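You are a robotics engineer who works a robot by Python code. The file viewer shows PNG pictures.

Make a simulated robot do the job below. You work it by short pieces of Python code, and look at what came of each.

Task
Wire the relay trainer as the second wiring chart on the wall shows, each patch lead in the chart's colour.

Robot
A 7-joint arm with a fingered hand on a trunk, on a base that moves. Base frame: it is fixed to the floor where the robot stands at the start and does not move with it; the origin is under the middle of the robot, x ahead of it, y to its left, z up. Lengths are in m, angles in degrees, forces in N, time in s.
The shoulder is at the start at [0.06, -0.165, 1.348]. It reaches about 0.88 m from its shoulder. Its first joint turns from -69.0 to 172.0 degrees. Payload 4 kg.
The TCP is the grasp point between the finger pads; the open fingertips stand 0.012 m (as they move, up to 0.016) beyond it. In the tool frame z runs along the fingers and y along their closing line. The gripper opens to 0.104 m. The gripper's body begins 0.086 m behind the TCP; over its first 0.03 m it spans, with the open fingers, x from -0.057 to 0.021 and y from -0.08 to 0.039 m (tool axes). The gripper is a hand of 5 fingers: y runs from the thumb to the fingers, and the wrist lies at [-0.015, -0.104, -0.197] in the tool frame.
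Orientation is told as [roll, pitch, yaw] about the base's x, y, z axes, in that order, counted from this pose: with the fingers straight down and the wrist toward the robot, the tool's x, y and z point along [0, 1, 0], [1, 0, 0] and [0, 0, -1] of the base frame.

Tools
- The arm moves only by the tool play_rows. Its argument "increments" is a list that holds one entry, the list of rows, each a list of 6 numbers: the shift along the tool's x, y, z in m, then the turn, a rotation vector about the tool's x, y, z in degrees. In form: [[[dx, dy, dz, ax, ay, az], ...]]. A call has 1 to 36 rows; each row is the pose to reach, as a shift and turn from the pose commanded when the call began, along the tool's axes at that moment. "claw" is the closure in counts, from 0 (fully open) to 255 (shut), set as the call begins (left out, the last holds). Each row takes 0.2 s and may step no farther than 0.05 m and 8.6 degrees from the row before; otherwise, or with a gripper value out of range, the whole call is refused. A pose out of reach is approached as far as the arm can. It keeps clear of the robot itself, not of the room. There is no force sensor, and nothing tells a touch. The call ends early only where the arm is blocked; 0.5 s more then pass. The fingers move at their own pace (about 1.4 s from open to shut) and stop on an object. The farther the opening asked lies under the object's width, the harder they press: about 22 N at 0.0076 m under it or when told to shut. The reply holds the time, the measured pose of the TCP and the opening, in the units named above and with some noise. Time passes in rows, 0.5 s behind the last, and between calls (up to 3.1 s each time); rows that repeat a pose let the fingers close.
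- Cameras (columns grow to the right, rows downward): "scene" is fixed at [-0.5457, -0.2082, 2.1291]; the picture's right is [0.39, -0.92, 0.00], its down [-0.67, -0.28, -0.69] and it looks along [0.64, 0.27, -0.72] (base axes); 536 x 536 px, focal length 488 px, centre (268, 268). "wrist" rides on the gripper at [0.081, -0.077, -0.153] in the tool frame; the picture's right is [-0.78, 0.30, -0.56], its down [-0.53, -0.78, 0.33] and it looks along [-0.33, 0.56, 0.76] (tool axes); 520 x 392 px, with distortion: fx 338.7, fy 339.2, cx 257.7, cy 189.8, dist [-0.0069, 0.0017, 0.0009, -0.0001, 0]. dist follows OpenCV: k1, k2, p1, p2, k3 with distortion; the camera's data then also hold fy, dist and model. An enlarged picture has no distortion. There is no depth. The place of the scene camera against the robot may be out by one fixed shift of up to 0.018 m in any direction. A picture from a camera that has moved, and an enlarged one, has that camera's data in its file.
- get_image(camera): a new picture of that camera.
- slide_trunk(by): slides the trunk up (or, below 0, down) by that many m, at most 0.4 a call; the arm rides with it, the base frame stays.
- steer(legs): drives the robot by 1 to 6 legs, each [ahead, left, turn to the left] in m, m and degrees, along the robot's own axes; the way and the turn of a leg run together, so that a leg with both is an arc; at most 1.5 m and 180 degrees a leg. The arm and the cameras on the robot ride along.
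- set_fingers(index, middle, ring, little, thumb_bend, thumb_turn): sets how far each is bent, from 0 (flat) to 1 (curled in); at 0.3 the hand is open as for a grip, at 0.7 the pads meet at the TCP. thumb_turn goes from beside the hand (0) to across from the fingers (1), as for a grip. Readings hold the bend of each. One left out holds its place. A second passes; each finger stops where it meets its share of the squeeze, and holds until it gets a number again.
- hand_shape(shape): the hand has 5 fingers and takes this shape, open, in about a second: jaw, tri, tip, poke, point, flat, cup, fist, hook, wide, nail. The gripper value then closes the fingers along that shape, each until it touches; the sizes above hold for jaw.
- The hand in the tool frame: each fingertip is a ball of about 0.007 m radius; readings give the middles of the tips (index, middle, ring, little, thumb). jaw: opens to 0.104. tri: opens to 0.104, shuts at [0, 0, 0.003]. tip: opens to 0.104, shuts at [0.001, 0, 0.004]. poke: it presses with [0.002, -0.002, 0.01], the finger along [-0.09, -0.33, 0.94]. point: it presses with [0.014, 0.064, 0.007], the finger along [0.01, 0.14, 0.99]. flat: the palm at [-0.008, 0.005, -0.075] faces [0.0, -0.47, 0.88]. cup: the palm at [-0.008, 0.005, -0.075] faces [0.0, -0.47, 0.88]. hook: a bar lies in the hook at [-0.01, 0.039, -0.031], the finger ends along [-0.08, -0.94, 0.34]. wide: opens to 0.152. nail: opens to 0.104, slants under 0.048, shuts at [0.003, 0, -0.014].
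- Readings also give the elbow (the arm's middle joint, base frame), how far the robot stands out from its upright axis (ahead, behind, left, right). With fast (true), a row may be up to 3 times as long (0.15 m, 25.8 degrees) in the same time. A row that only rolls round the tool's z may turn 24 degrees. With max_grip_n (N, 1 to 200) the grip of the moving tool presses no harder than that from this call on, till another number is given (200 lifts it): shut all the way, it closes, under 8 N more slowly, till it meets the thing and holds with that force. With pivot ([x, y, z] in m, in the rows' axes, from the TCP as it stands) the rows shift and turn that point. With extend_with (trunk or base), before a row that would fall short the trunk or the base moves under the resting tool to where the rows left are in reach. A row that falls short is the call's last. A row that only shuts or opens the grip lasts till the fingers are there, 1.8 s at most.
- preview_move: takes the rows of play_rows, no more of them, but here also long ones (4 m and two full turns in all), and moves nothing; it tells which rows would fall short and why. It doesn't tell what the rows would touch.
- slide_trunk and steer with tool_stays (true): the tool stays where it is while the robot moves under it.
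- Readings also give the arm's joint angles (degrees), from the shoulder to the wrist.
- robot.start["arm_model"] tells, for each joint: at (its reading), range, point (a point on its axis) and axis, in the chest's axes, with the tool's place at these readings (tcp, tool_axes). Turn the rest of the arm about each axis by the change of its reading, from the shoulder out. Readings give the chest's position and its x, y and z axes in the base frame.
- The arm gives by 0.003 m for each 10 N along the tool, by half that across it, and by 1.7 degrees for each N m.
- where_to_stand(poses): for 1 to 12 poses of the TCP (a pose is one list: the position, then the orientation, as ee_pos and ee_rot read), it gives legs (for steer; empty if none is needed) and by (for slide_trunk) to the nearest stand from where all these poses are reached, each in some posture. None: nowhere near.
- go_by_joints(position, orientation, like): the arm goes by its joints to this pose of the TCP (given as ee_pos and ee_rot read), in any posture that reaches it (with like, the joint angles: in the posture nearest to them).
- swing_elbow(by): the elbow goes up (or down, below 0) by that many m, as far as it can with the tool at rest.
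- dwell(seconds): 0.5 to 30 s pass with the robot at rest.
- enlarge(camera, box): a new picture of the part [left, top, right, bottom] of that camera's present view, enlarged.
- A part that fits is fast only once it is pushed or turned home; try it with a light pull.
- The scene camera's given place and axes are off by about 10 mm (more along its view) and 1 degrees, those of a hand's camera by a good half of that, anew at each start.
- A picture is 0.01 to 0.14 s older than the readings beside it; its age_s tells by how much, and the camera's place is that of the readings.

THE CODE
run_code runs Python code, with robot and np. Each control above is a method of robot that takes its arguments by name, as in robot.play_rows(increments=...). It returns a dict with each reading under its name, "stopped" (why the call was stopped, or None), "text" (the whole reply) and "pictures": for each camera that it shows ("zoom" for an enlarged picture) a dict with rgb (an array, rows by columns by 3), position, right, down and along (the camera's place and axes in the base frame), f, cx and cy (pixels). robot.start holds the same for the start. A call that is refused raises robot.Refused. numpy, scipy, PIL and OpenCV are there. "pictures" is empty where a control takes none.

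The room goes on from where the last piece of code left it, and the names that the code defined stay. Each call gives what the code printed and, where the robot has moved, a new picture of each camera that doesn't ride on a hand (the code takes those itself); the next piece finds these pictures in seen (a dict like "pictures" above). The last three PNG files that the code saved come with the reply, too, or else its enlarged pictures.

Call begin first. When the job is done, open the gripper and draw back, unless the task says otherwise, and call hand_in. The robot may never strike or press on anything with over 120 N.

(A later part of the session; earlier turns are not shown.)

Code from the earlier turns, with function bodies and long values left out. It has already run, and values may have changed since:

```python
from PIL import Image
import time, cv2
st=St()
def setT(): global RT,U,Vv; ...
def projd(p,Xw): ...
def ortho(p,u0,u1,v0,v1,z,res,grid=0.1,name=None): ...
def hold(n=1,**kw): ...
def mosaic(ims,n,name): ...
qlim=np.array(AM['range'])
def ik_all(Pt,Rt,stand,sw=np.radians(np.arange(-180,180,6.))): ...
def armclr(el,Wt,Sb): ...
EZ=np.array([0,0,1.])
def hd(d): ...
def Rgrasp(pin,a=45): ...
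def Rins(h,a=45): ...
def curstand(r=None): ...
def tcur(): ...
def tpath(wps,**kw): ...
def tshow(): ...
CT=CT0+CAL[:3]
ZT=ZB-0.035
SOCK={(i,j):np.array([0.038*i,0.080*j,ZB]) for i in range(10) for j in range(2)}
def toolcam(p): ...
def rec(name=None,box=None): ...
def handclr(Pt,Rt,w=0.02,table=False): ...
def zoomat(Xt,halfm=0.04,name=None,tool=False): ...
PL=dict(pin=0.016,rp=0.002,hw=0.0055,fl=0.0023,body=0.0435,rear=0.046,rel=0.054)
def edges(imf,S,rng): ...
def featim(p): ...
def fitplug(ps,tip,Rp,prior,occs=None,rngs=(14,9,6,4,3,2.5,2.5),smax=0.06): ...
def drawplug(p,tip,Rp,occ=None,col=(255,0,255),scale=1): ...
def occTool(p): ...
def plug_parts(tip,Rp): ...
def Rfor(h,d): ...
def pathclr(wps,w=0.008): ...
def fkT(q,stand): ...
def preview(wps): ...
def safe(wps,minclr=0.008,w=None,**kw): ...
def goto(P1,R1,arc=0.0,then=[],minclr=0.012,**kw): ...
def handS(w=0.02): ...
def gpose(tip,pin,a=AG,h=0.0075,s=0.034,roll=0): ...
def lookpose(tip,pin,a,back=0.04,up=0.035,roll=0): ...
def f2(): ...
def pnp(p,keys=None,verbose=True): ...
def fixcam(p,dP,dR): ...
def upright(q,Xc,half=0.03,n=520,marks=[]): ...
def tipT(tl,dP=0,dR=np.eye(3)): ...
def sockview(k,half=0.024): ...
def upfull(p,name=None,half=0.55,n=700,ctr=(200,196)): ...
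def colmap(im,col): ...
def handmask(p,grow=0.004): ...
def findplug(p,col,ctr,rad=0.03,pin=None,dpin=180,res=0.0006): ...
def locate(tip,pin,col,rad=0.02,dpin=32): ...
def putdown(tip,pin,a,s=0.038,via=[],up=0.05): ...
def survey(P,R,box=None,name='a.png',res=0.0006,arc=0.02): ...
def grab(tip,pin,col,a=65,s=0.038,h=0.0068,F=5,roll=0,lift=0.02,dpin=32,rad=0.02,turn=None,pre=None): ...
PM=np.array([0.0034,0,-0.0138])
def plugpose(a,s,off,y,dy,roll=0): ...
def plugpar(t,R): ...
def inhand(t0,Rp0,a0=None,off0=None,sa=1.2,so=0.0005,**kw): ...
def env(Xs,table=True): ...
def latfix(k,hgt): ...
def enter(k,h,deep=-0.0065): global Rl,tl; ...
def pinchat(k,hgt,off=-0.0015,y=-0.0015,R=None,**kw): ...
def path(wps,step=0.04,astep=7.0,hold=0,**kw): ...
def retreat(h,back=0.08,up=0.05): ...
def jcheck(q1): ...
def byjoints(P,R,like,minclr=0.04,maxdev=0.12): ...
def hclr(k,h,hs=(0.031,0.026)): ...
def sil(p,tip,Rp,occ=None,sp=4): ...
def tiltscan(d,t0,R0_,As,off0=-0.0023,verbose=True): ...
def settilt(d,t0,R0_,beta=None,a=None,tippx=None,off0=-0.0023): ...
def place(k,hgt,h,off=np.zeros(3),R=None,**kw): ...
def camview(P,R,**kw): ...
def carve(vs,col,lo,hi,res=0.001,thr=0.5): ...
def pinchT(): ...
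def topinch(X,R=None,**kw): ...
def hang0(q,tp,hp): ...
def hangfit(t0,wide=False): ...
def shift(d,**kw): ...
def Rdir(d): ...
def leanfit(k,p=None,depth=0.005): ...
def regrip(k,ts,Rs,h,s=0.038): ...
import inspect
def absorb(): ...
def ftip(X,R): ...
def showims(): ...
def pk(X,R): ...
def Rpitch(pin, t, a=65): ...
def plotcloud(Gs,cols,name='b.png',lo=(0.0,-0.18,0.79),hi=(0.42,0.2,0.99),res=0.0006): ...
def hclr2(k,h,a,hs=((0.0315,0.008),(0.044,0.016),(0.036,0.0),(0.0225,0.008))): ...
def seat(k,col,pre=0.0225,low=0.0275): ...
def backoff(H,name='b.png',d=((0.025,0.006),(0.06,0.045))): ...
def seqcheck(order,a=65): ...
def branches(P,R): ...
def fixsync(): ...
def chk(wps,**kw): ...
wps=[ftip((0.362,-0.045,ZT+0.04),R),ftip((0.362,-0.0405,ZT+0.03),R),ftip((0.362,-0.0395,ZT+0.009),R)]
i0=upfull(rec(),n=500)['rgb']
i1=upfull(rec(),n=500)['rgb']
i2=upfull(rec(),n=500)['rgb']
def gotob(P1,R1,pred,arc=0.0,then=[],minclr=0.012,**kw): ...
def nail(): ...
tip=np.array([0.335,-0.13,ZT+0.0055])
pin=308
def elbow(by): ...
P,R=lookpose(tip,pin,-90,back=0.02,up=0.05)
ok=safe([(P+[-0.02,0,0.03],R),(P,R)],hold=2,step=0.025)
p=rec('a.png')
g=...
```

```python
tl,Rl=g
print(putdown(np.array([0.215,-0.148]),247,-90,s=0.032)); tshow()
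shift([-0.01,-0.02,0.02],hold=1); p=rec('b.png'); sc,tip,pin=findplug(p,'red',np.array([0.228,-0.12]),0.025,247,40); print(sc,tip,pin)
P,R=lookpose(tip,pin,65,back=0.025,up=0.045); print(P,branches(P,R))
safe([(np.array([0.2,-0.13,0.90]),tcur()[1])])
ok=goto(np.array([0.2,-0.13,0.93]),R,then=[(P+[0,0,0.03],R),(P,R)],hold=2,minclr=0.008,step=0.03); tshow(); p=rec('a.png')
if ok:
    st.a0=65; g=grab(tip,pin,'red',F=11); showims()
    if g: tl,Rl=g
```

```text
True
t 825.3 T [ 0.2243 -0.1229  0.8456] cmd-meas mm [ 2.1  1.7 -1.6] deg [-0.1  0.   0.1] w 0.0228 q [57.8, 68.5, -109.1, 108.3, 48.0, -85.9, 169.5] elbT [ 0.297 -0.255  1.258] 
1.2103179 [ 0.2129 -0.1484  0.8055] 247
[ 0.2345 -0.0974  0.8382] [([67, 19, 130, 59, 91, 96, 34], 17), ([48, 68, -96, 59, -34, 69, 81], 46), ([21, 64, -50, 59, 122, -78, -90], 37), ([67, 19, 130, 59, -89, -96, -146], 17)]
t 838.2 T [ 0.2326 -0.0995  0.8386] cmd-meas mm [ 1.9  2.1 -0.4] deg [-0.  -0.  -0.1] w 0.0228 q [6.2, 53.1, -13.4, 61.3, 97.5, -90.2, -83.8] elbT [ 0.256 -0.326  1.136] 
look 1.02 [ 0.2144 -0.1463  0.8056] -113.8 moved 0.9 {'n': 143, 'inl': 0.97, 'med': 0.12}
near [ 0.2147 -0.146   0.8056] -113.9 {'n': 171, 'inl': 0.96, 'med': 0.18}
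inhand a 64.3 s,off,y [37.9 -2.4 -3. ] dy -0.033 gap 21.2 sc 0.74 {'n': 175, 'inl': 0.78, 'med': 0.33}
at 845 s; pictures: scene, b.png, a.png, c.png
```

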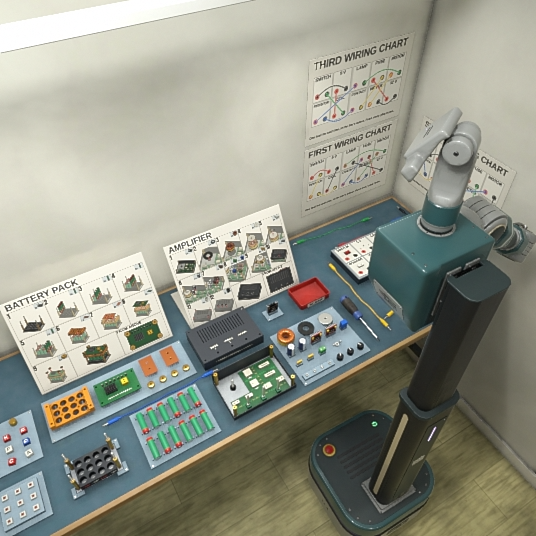

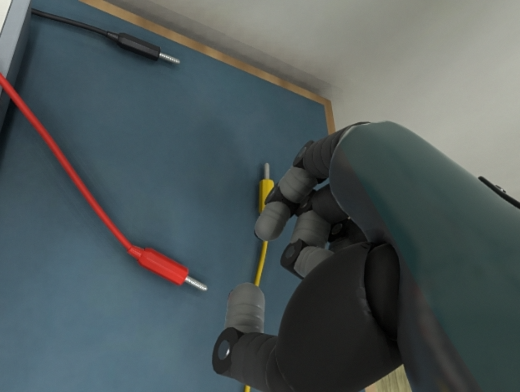

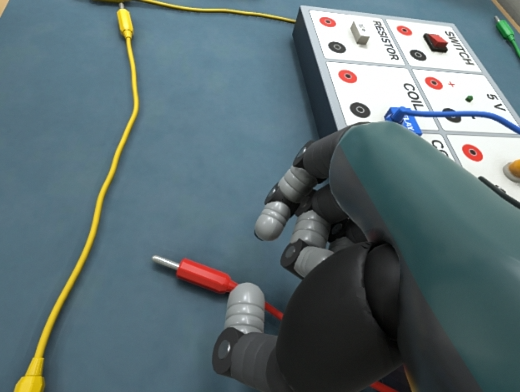

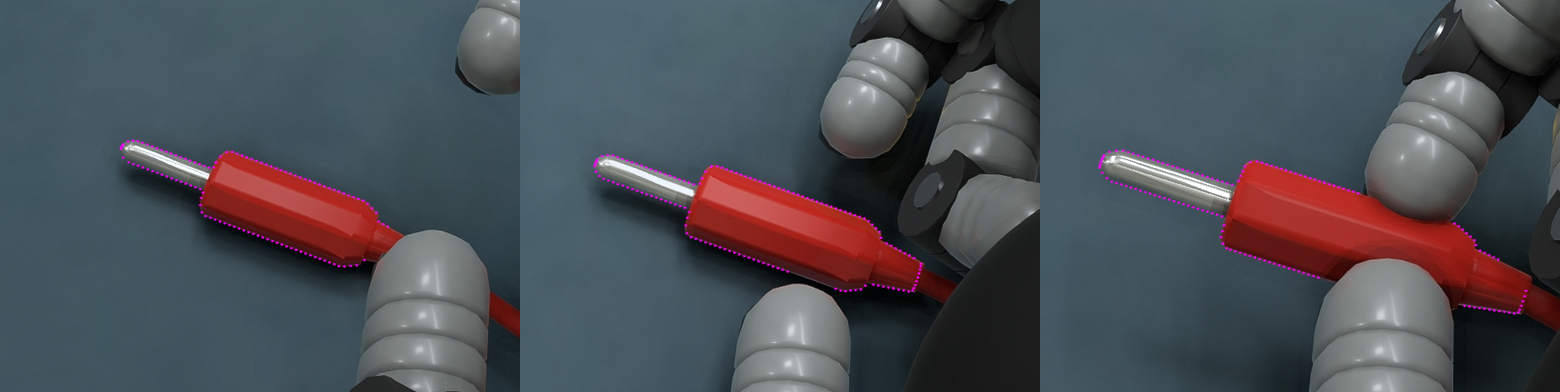

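```python
def carry(K,H,vias,h0=None,lift=(0,0,0.03),hover=0.038):
    global tl,Rl
    print([(h,hclr(K,h).tolist()) for h in (H-10,H-5,H,H+5,H+10)])
    P0,R0c=tcur(); assert safe([(P0+np.array(lift),R0c)],step=0.02,minclr=0.004)
    R1=Rfor(H if h0 is None else h0,Rl[:,2]); assert goto(np.array(vias[0])-R1@tl,R1,step=0.02,astep=6,hold=1); tshow(); i0=upfull(rec(),n=520)['rgb']
    tl,Rl,im=inhand(tl,Rl); R2=Rfor(H,Rl[:,2])
    assert safe([(np.array(v)-R2@tl,R2) for v in vias[1:]]+[(SOCK[K]+[0,0,hover]-R2@tl,R2)],step=0.015,hold=2); tshow()
    p=rec(); st.dP,st.dR=pnp(p); i1=upfull(p,n=520)['rgb']; tl,Rl,im2=inhand(tl,Rl)
    mosaic([i0,i1],2,'b.png'); mosaic([np.array(im),np.array(im2)],2,'c.png'); print(hclr(K,H))
K=(6,0); H=55
carry(K,H,[(0.2,-0.09,0.865),(0.215,-0.03,0.88)])
```

```text
[(45, [7.4, 16.8, 11.6]), (50, [10.0, 17.3, 13.8]), (55, [11.8, 15.5, 14.8]), (60, [9.6, 13.2, 12.6]), (65, [7.1, 10.8, 10.3])]
t 850.9 T [ 0.2026 -0.0829  0.9015] cmd-meas mm [ 1.5  4.1 -1.6] deg [-0.3  0.1 -0. ] w 0.0054 q [-42.5, 16.1, 25.1, 110.6, 103.9, -23.3, -154.2] elbT [ 0.082 -0.573  1.09 ] 
inhand a 65.3 s,off,y [37.9 -2.3 -3.1] dy -0.022 gap 21.2 sc 0.69 {'n': 180, 'inl': 0.75, 'med': 0.42}
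t 853.8 T [0.2312 0.0076 0.9094] cmd-meas mm [ 0.9  3.7 -1.1] deg [-0.2  0.2  0.1] w 0.0054 q [-30.9, 30.2, 16.1, 103.0, 94.6, -14.8, -137.4] elbT [ 0.157 -0.5    1.083] 
pnp [(4, 1), (5, 0), (5, 1), (6, 0), (6, 1)] d mm [ 0.2 -0.4  0.3] deg [ 0.22 -0.19  0.02] res 0.08
inhand a 65.4 s,off,y [38.  -2.3 -3. ] dy -0.023 gap 21.2 sc 0.65 {'n': 178, 'inl': 0.76, 'med': 0.25}
[11.6 15.6 14.5]
at 854 s; pictures: scene, b.png, c.png
```

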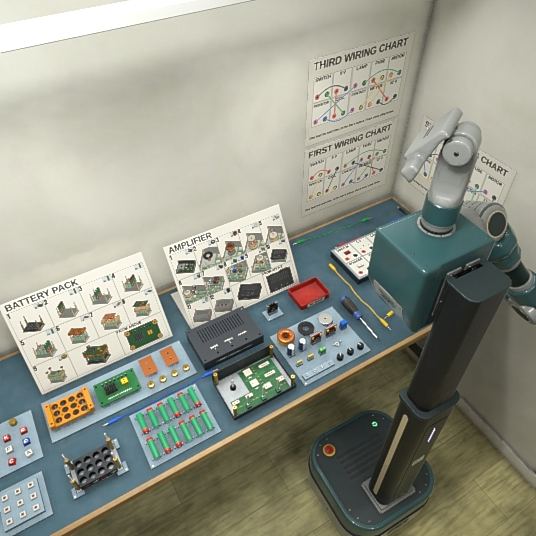

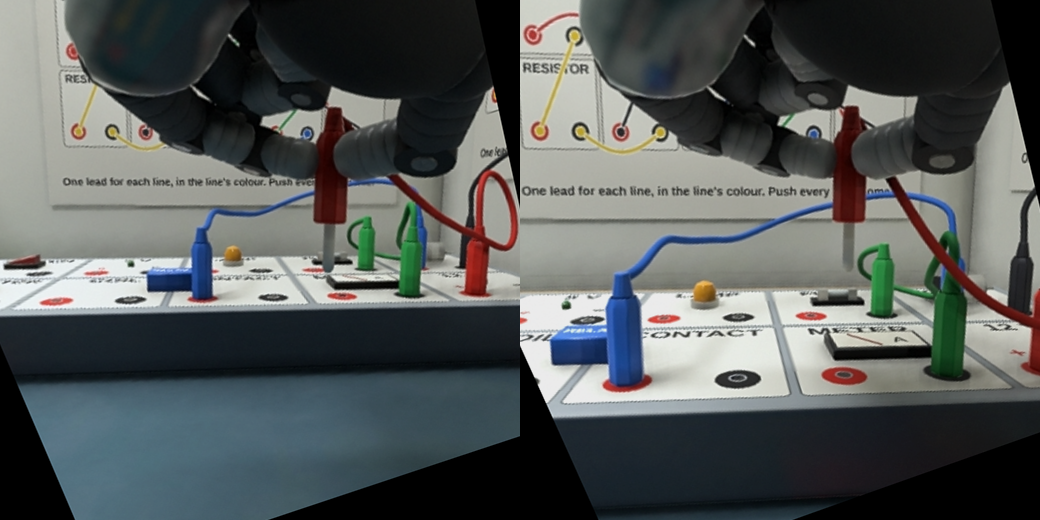

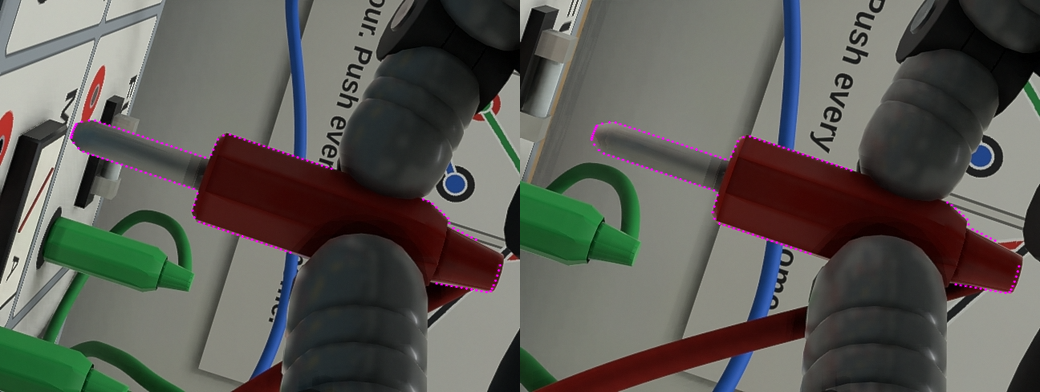

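```python
ims=enter(K,H); mosaic(ims,3,'c.png')
```

```text
pnp [(5, 0), (5, 1), (6, 0), (6, 1)] d mm [-0.8  0.5  1. ] deg [-0.02 -0.11  0.06] res 0.05
inhand a 65.5 s,off,y [38.  -2.4 -3. ] dy -0.023 gap 21.2 sc 0.66 {'n': 180, 'inl': 0.69, 'med': 0.27}
latfix mm [ 0.13 -0.04 -0.02]
t 858.8 T [0.2308 0.0071 0.866 ] cmd-meas mm [ 2.   3.7 -3.1] deg [-0.2 -0.3 -0.2] w 0.0054 q [-25.5, 21.2, 19.3, 94.4, 102.7, -22.9, -154.8] elbT [ 0.113 -0.487  1.048]
at 859 s; pictures: scene, c.png
```

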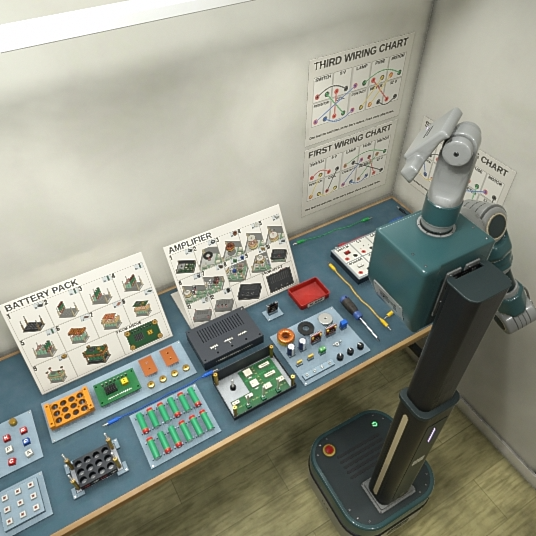

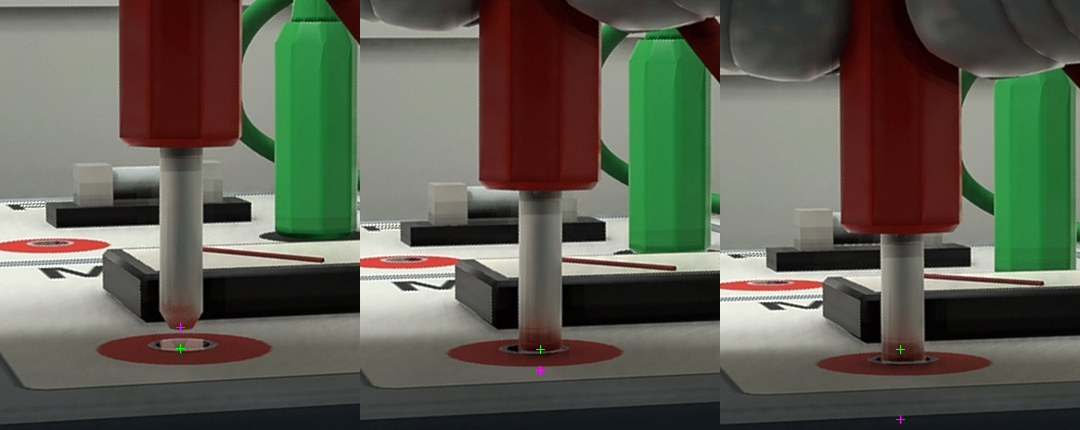

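```python
ims=seat(K,'red'); mosaic(ims,4,'c.png'); backoff(H,d=((0.022,0.012),(0.07,0.06)))
```

```text
0.0 [0.76, 0.96, 0.98, 0.99, 0.5, 1.0] [[4.7, 3.5, -13.4], [-8.8, -3.0, -52.4], [-23.1, -6.6, -59.9], [3.3, -8.0, -14.1]]
t 868.0 T [0.232  0.0084 0.869 ] cmd-meas mm [  2.6   2.3 -10. ] deg [-0.4 -0.  -0.1] w 0.0 q [-25.5, 22.3, 19.0, 94.4, 103.0, -22.3, -154.3] elbT [ 0.119 -0.483  1.053]
at 874 s; pictures: scene, c.png, b.png
```

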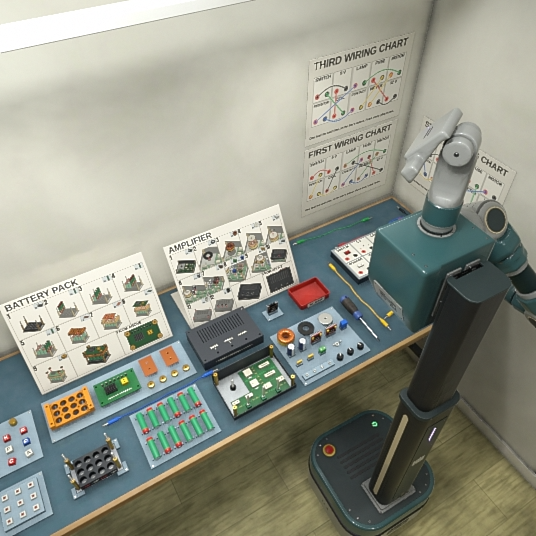

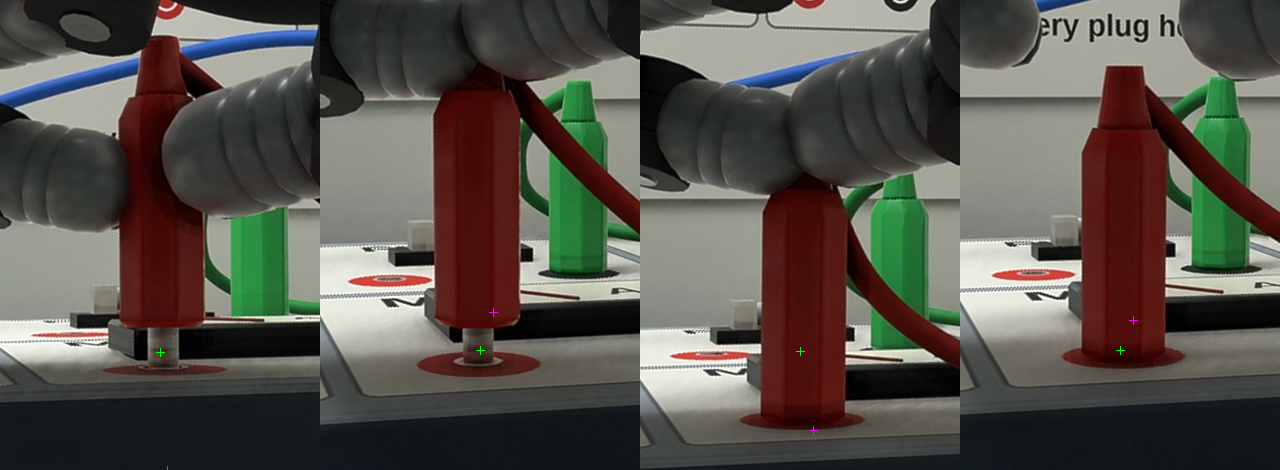

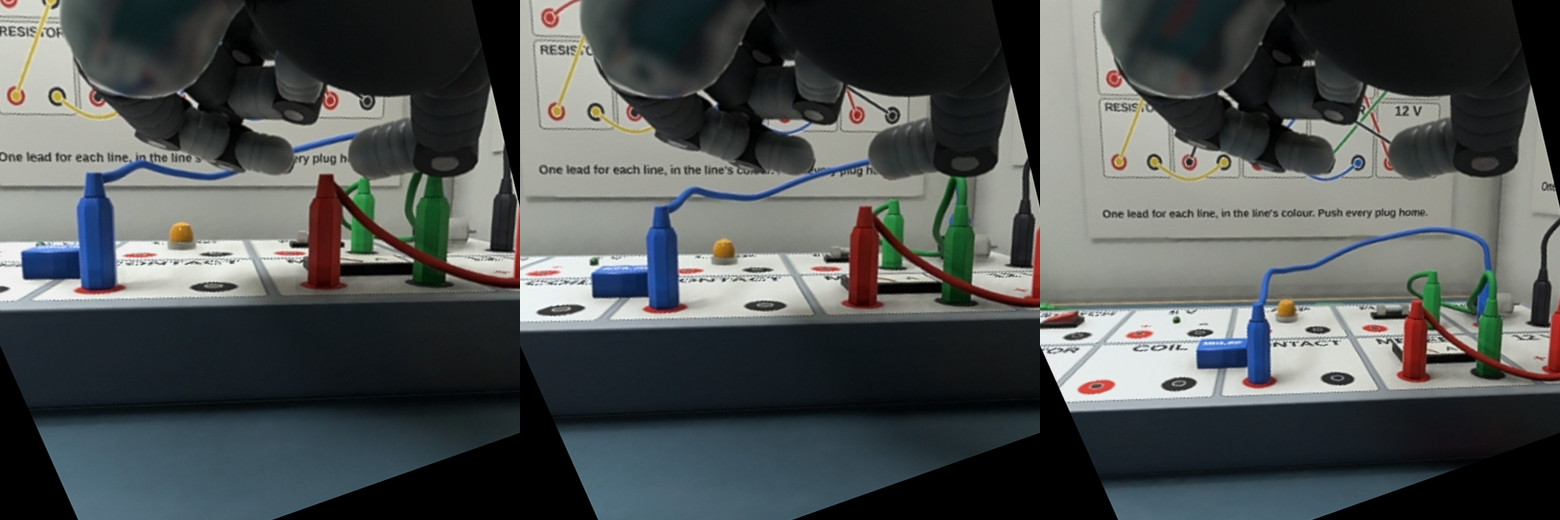

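```python
st.dP=np.zeros(3); st.dR=np.eye(3)
tip=np.array([-0.111,0.279,ZT+0.0055]); pin=172
for ro in (0,-10,10): print(ro,handclr(*gpose(tip,pin,65,0.0068,0.038,ro),0.022).min())
P,R=lookpose(tip,pin,65,back=0.035,up=0.04); P=P+[0,-0.008,0]; print(handclr(P,R,0.022).min(),branches(*gpose(tip,pin,65,0.0068,0.038)))
P0,R0c=tcur(); safe([(np.array([0.12,-0.05,0.98]),R0c)],step=0.03)
ok=goto(np.array([0.02,0.2,0.95]),R,then=[(P+[0,0,0.04],R),(P,R)],hold=2,minclr=0.004,arc=0.02); tshow(); p=rec('a.png'); print(findplug(p,'green',tip-0.03*hd(pin),0.02,pin,30))
```

```text
0 0.008104996482483591
-10 0.012324585579324261
10 0.005324403966770037
0.020419362612245702 [([65, 13, -133, 34, 24, 3, 130], 14), ([56, 17, -96, 34, -89, 11, -151], 20), ([61, 16, -114, 34, 117, -6, 19], 31), ([65, -11, 134, 34, -46, -29, -67], 11)]
t 881.2 T [-0.0466  0.2588  0.8325] cmd-meas mm [0.4 3.1 0.7] deg [ 0.1 -0.3 -0.2] w 0.0202 q [31.3, 11.9, -17.2, 54.4, 36.1, -41.5, 12.9] elbT [ 0.054 -0.173  1.066] 
(np.float32(1.2059565), array([-0.1113,  0.2764,  0.8055]), np.int64(174))
at 881 s; pictures: scene, a.png
```

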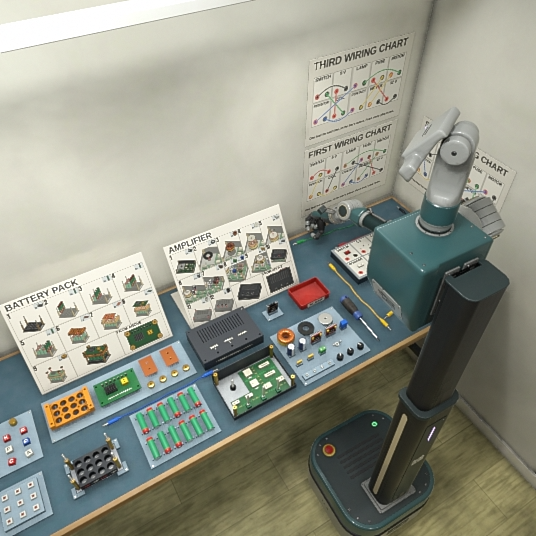

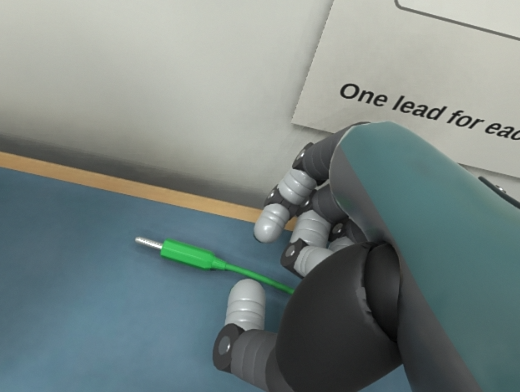

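```python
st.a0=65; g=grab(np.array([-0.1113,0.2764,ZT+0.0055]),174,'green',F=13,h=0.0072); showims(); f2()
if g:
    tl,Rl=g
    wps=[pk((-0.05,0.25,0.87),Rpitch(178,5)),pk((-0.01,0.23,0.95),Rpitch(185,35)),pk((0.03,0.20,1.03),Rpitch(195,65)),pk((0.04,0.18,1.10),Rpitch(205,90))]
    print(safe(wps,step=0.02,astep=5,hold=3)); tshow()
    p=rec(); upfull(p,'a.png'); tl,Rl,im=inhand(tl,Rl); Image.fromarray(np.array(im)).save('b.png')
```

```text
look 1.21 [-0.1104  0.2756  0.8055] 174.8 moved 0.6 {'n': 164, 'inl': 0.96, 'med': 0.21}
near [-0.1101  0.275   0.8055] 175.2 {'n': 166, 'inl': 0.94, 'med': 0.14}
inhand a 65.1 s,off,y [37.9 -2.4 -1.9] dy -0.039 gap 19.6 sc 0.7 {'n': 165, 'inl': 0.77, 'med': 0.56}
0.0052 [0.75, 1.0, 1.0, 1.0, 0.5, 1.0] [[3.9, 7.4, -13.9], [-7.7, -2.0, -58.5], [-25.1, -3.5, -66.3], [3.8, -12.1, -15.8]]
True
t 893.4 T [0.0505 0.1825 1.0996] cmd-meas mm [ 2.1  3.4 -2.4] deg [-0.1  0.2  0.3] w 0.0054 q [36.9, 35.6, -49.5, 111.2, -16.2, -85.1, -2.9] elbT [ 0.175 -0.188  1.12 ] 
inhand a 65.7 s,off,y [38.5 -2.2 -2. ] dy -0.008 gap 19.6 sc 0.81 {'n': 170, 'inl': 0.79, 'med': 0.32}
at 894 s; pictures: scene, c.png, a.png, b.png
```

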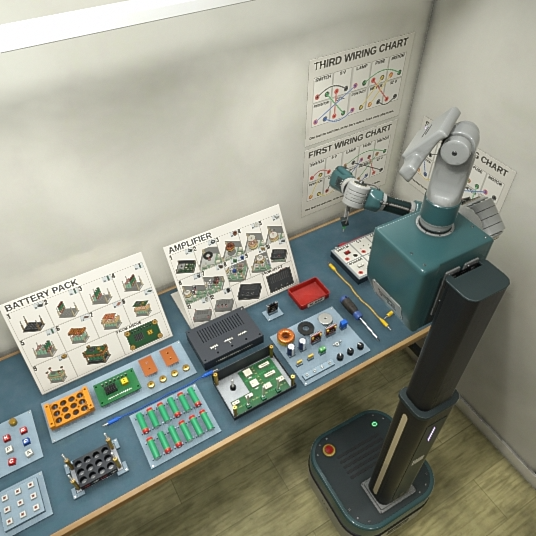

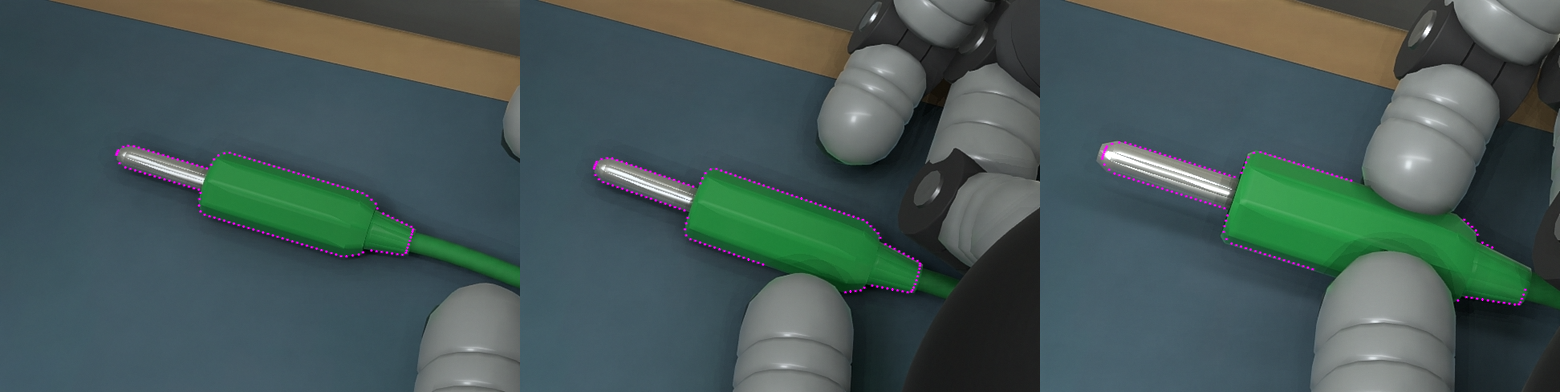

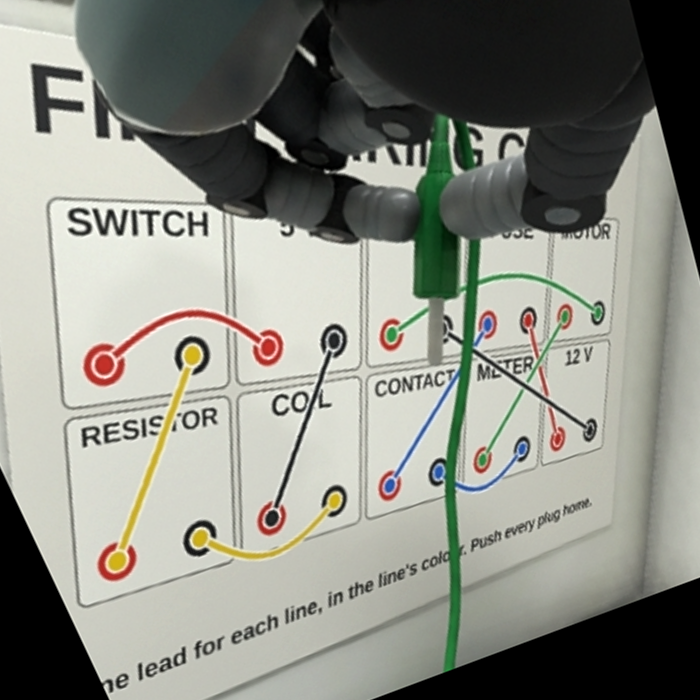

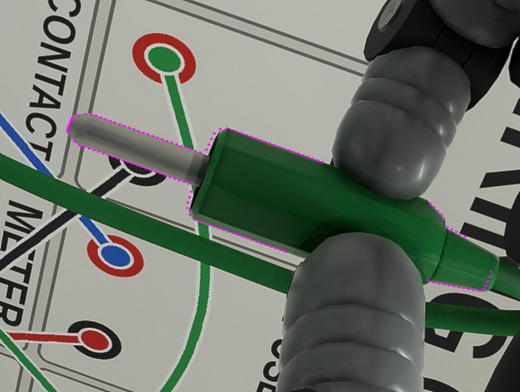

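```python
wps=[pk((0.045,0.15,1.11),Rpitch(235,90)),pk((0.05,0.08,1.11),Rpitch(270,90)),pk((0.06,0.0,1.11),Rpitch(285,90)),pk((0.08,-0.09,1.105),Rpitch(285,90)),pk((0.15,-0.15,1.08),Rpitch(275,90)),pk((0.19,-0.18,1.05),Rpitch(260,90))]
print(safe(wps,step=0.015,astep=4,hold=3)); tshow(); i0=upfull(rec(),n=520)['rgb']
wps=[pk((0.19,-0.175,1.02),Rpitch(255,90)),pk((0.17,-0.15,0.98),Rpitch(245,90)),pk((0.155,-0.12,0.94),Rpitch(230,90))]
print(safe(wps,step=0.012,astep=4,hold=2)); tshow(); i1=upfull(rec(),n=520)['rgb']; mosaic([i0,i1],2,'c.png')
tl,Rl,im=inhand(tl,Rl); Image.fromarray(np.array(im)).save('b.png')
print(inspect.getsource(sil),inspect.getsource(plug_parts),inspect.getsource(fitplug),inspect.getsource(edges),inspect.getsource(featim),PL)
```

```text
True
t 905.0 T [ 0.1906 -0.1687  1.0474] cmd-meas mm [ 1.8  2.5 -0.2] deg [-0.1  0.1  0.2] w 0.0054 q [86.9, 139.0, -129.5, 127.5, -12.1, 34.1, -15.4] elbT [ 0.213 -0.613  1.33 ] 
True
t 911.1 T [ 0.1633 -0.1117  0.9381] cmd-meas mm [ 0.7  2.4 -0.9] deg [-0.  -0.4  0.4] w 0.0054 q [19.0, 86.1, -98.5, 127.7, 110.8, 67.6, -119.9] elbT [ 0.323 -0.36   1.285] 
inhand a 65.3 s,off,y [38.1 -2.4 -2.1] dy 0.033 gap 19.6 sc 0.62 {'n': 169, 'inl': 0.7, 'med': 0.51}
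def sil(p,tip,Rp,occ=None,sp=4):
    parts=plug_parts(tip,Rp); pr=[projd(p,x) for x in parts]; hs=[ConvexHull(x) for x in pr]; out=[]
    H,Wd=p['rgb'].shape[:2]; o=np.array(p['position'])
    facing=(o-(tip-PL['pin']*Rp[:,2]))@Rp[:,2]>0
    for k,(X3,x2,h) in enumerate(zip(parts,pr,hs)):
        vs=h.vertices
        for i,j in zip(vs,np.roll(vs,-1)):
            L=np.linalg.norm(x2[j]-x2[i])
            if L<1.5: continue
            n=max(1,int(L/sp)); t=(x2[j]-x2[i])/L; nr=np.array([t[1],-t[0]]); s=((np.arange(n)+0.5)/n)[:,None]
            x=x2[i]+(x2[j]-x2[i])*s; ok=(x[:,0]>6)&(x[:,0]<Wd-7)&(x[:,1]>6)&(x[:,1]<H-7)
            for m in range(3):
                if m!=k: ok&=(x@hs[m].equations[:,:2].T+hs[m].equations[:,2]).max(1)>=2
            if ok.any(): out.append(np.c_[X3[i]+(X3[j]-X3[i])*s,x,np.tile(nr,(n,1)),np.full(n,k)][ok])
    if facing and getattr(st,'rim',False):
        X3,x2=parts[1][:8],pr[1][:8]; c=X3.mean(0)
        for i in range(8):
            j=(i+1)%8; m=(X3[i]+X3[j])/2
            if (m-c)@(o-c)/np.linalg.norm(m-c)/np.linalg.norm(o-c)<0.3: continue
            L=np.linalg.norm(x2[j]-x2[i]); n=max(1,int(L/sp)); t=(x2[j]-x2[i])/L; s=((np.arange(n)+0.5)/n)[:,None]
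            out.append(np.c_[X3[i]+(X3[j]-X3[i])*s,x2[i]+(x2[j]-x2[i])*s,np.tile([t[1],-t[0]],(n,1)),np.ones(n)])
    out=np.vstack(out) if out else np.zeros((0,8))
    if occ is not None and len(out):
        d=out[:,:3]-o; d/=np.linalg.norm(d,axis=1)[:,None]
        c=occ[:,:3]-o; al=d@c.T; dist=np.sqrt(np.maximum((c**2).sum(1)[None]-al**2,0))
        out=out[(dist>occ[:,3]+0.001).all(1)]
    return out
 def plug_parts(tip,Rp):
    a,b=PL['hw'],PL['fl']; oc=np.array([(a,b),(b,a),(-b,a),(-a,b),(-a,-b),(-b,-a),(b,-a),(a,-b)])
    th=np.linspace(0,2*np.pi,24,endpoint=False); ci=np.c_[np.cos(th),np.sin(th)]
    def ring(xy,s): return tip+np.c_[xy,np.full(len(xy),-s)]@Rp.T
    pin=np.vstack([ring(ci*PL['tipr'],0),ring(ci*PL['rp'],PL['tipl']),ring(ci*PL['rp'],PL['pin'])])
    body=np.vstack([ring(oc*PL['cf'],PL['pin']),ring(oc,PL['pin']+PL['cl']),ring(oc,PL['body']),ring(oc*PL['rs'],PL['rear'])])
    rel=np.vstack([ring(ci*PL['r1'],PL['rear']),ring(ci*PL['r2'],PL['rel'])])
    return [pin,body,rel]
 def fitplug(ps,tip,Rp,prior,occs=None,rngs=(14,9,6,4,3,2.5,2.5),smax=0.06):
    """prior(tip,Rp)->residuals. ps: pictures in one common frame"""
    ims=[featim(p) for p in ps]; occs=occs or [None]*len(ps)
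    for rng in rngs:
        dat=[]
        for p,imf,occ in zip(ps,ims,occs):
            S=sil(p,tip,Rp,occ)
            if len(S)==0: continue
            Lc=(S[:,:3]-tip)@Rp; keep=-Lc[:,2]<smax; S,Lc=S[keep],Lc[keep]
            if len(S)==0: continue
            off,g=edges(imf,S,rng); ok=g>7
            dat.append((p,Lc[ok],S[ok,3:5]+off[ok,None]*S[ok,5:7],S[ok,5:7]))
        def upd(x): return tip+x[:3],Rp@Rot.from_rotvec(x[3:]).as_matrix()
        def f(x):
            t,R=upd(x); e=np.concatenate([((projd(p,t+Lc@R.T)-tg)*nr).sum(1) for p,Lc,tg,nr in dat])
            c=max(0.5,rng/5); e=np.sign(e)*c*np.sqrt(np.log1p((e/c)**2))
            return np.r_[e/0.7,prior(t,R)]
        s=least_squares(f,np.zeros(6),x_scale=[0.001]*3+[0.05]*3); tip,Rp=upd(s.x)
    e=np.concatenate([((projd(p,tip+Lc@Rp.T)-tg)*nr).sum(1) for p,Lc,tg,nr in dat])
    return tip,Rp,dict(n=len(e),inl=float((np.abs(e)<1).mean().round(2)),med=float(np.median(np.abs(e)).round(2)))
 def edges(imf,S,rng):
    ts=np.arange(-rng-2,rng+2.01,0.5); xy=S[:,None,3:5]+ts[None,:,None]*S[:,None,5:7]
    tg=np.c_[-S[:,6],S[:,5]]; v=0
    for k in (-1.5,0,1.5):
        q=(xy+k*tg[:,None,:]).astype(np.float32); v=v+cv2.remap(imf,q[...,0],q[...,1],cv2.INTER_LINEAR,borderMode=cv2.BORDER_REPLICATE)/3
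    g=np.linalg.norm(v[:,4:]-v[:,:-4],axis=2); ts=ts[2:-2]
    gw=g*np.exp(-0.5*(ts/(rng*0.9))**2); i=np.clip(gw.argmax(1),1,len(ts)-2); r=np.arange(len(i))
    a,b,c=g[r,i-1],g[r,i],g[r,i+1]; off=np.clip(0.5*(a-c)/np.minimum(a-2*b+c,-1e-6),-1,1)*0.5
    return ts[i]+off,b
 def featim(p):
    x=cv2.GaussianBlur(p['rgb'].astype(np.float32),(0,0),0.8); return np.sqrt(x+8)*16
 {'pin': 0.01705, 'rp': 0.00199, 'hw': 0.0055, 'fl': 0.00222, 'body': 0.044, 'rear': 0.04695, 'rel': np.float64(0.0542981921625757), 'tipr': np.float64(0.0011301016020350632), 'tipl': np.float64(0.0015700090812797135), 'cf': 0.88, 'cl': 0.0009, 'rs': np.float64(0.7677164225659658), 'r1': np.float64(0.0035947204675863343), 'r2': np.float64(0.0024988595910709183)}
at 911 s; pictures: scene, c.png, b.png
```

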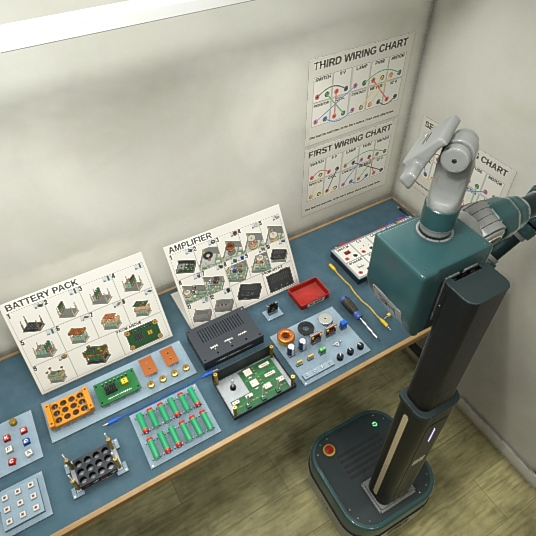

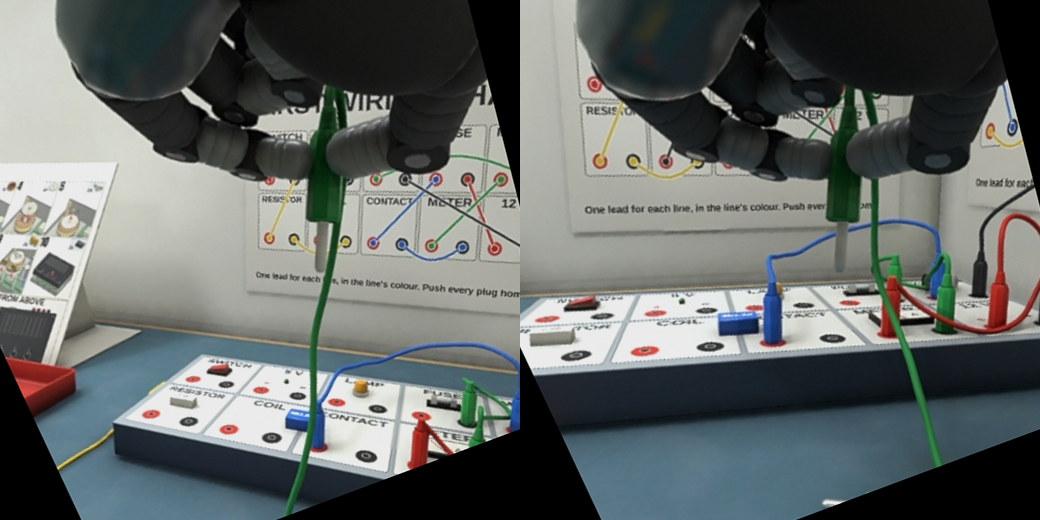

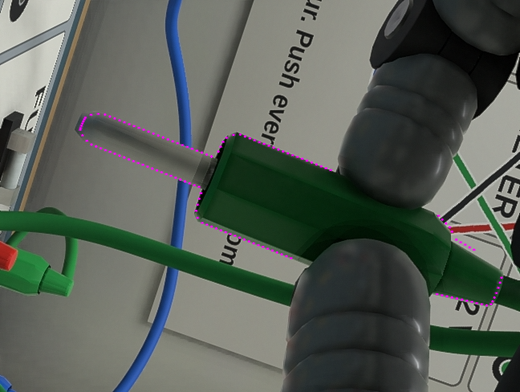

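```python
def betaof(t,R):
    r=t-PL['pin']*R[:,2]-CT; return -np.degrees(np.arcsin(R[:,2]@r/np.linalg.norm(r)))
print('beta nominal',betaof(tl,Rl))
K=(5,0); print([(h,hclr(K,h).tolist()) for h in (10,15,20,25,30,35)])
H=25; R2=Rfor(H,Rl[:,2]); print(branches(SOCK[K]+[0,0,0.0]-R2@tl,R2))
assert safe([(np.array([0.16,-0.07,0.895])-R2@tl,R2),(np.array([0.188,-0.03,0.888])-R2@tl,R2),(SOCK[K]+[0,0,0.042]-R2@tl,R2)],step=0.012,astep=4,hold=2); tshow()
p=rec(); st.dP,st.dR=pnp(p); upfull(p,'a.png'); tl,Rl,im=inhand(tl,Rl); Image.fromarray(np.array(im)).save('b.png')
def faceview(t,R,name='c.png',half=0.012):
    d=zoomat(t-0.014*R[:,2],half,tool=True); q=toolcam(d); c=projd(q,[t-PL['pin']*R[:,2]])[0]; ax=c-projd(q,[t])[0]; ang=np.degrees(np.arctan2(ax[1],ax[0]))
    sc=np.linalg.norm(ax)/PL['pin']/1000; z_=25/sc
    M=cv2.getRotationMatrix2D((float(c[0]),float(c[1])),float(ang),z_); M[:,2]+=np.array([500,220])-c
    im=cv2.warpAffine(d['rgb'],M,(800,440),flags=cv2.INTER_CUBIC); im=(255*(im/255.)**0.55).astype(np.uint8)
    for x in range(0,800,25): cv2.line(im,(x,0),(x,8 if x%100 else 18),(255,255,0),1)
    Image.fromarray(im).save(name); return d
d=faceview(tl,Rl)
```

```text
beta nominal -5.456658357503413
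[(10, [13.2, 24.0, 19.2]), (15, [12.8, 21.6, 16.6]), (20, [11.8, 19.5, 14.2]), (25, [10.3, 17.8, 12.2]), (30, [8.6, 15.4, 9.4]), (35, [6.2, 13.3, 6.9])]
[([-3, 58, -47, 107, 138, 63, -144], 26), ([-13, -16, 32, 107, -159, 21, 74], 5), ([-17, -8, 24, 107, 1, -19, -77], 15), ([45, 64, -109, 107, -32, -78, 57], 36)]
t 914.8 T [0.1984 0.0052 0.9143] cmd-meas mm [ 1.3  1.5 -1.9] deg [ 0.1 -0.2  0.3] w 0.0054 q [29.2, 69.0, -85.2, 116.1, 147.3, 75.6, -135.0] elbT [ 0.299 -0.3    1.206] 
pnp [(3, 0), (3, 1), (4, 1), (5, 0), (6, 1)] d mm [0.4 0.7 1.1] deg [-0.06  0.2  -0.24] res 0.1
inhand a 65.9 s,off,y [38.1 -2.1 -2.2] dy 0.032 gap 19.6 sc 0.75 {'n': 171, 'inl': 0.77, 'med': 0.41}
at 915 s; pictures: scene, a.png, b.png, c.png
```

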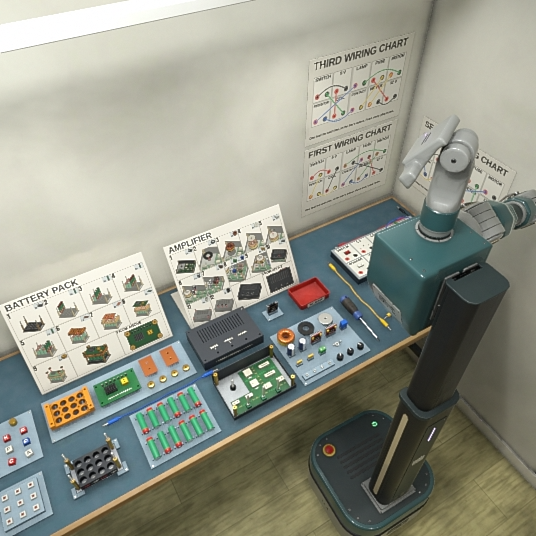

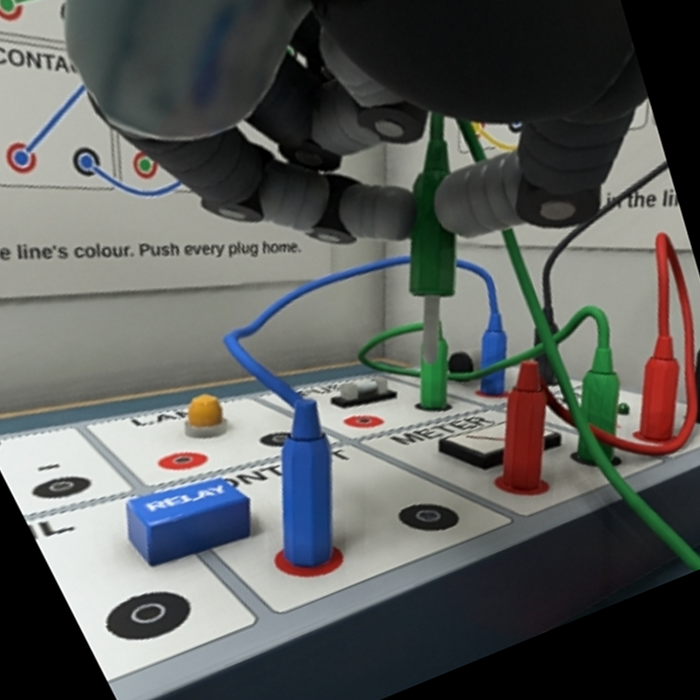

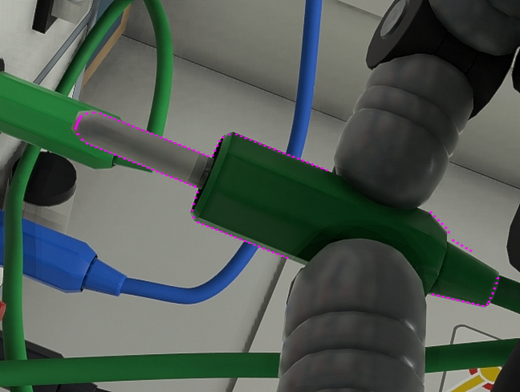

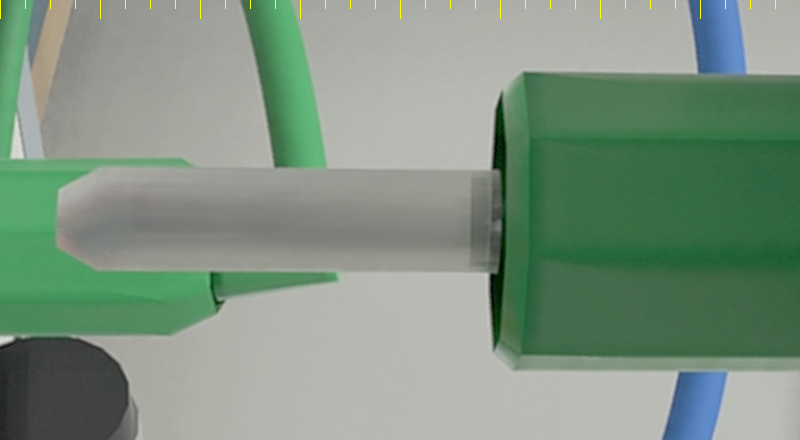

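```python
tl,Rl=settilt(st.ih,tl,Rl,beta=3.7); st.a0=plugpar(tl,Rl)[0]
Image.fromarray(np.array(drawplug(toolcam(st.ih),tl,Rl,occTool(st.ih)))).save('b.png')
print([(h,hclr(K,h).tolist()) for h in (10,15,20,25,30,35)])
R=Rfor(H,Rl[:,2]); Hs=handS(0.008)
for hg in (0.0315,0.0225):
    X=SOCK[K]+[0,0,hg]-R@PM+Hs[:,:3]@R.T; c=env(X,True)-Hs[:,3]; i=np.argsort(c)[:3]; print(hg,c[i],Hs[i],X[i])
```

```text
settilt [73.895   0.0379 -0.0022 -0.0022 -0.0227] beta 3.7 {'n': 173, 'inl': 0.88, 'med': 0.25}
[(10, [9.4, 21.5, 15.2]), (15, [10.0, 19.0, 14.9]), (20, [10.0, 16.8, 12.5]), (25, [8.9, 15.0, 10.5]), (30, [7.1, 13.6, 8.2]), (35, [4.7, 11.4, 5.7])]
0.0315 [0.0088 0.01   0.0107] [[ 0.081  -0.077  -0.153   0.02  ]
 [ 0.0096  0.0366 -0.0607  0.0108]
 [ 0.0083  0.0407 -0.0479  0.0097]] [[ 0.0815 -0.1346  0.8289]
 [ 0.1321  0.0133  0.8744]
 [ 0.142   0.0223  0.8722]]
0.0225 [-0.0002  0.0035  0.0039] [[ 0.081  -0.077  -0.153   0.02  ]
 [ 0.0083  0.0407 -0.0479  0.0097]
 [ 0.007   0.0447 -0.035   0.0085]] [[ 0.0815 -0.1346  0.8199]
 [ 0.142   0.0223  0.8632]
 [ 0.1518  0.0314  0.861 ]]
at 915 s; pictures: b.png
```

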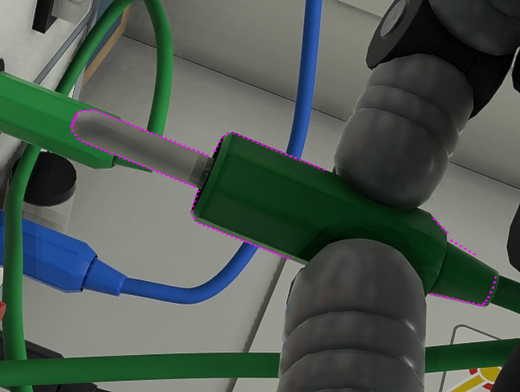

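```python
H=22; place(K,0.03,H,step=0.006,astep=3,hold=2); st.dP,st.dR=pnp(rec())
ims=enter(K,H); mosaic(ims,3,'c.png')
```

```text
pnp [(3, 0), (5, 0)] d mm [ 0.6 -0.3  1.7] deg [-0.02 -0.05  0.01] res 0.01
pnp [(3, 0)] d mm [ 1.5 -0.3  0.9] deg [-0.02  0.    0.03] res 0.0
inhand a 73.9 s,off,y [37.9 -2.5 -2.3] dy -0.014 gap 19.6 sc 0.87 {'n': 174, 'inl': 0.8, 'med': 0.16}
latfix: not seen
t 921.8 T [0.1974 0.0034 0.8676] cmd-meas mm [ 1.   3.4 -2.6] deg [-0.1 -0.3 -0.1] w 0.0054 q [26.4, 58.6, -89.0, 102.8, 137.4, 84.2, -130.3] elbT [ 0.269 -0.282  1.15 ]
at 922 s; pictures: scene, c.png
```

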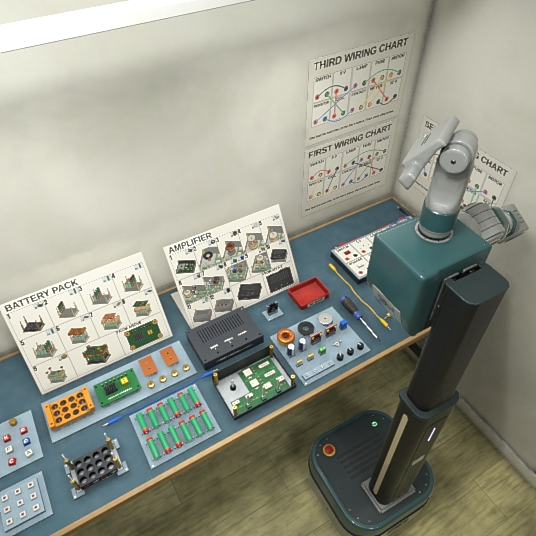

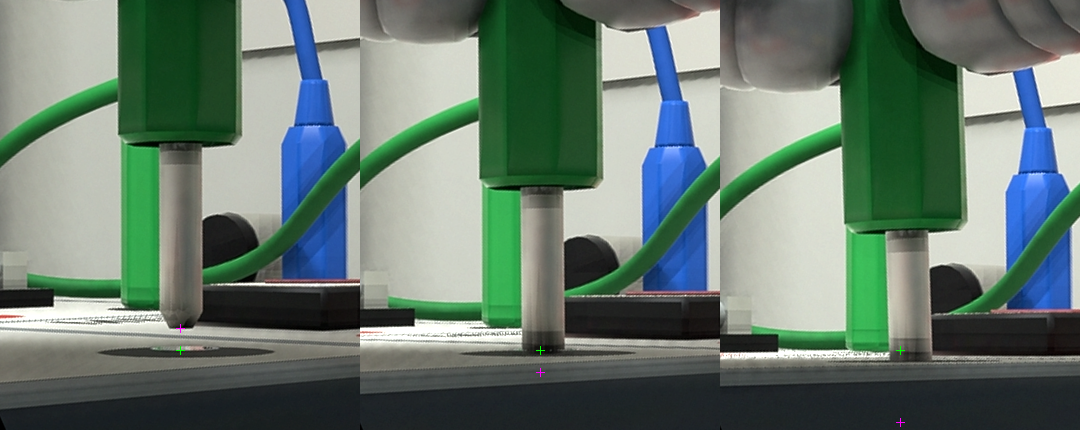

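```python
st.dP=st.dP+np.array([-0.0006,0.0004,0])
pinchat(K,0.0315,off=-0.0023,y=-0.002,R=Rins(H,67),astep=2,hold=1)
ims=seat(K,'green',pre=0.0245); mosaic(ims,4,'c.png'); backoff(H,d=((0.018,0.016),(0.05,0.065)))
```

```text
0.0 [0.77, 0.98, 1.0, 1.0, 0.5, 1.0] [[4.1, 4.5, -14.3], [-7.6, -3.8, -54.8], [-24.8, -5.9, -63.2], [2.9, -8.3, -16.2]]
t 931.5 T [0.1981 0.0051 0.8693] cmd-meas mm [ 2.   0.9 -9.9] deg [-0.8  0.   0.1] w 0.0 q [27.0, 61.8, -86.8, 106.1, 142.4, 78.7, -129.1] elbT [ 0.275 -0.29   1.165]
at 937 s; pictures: scene, c.png, b.png
```

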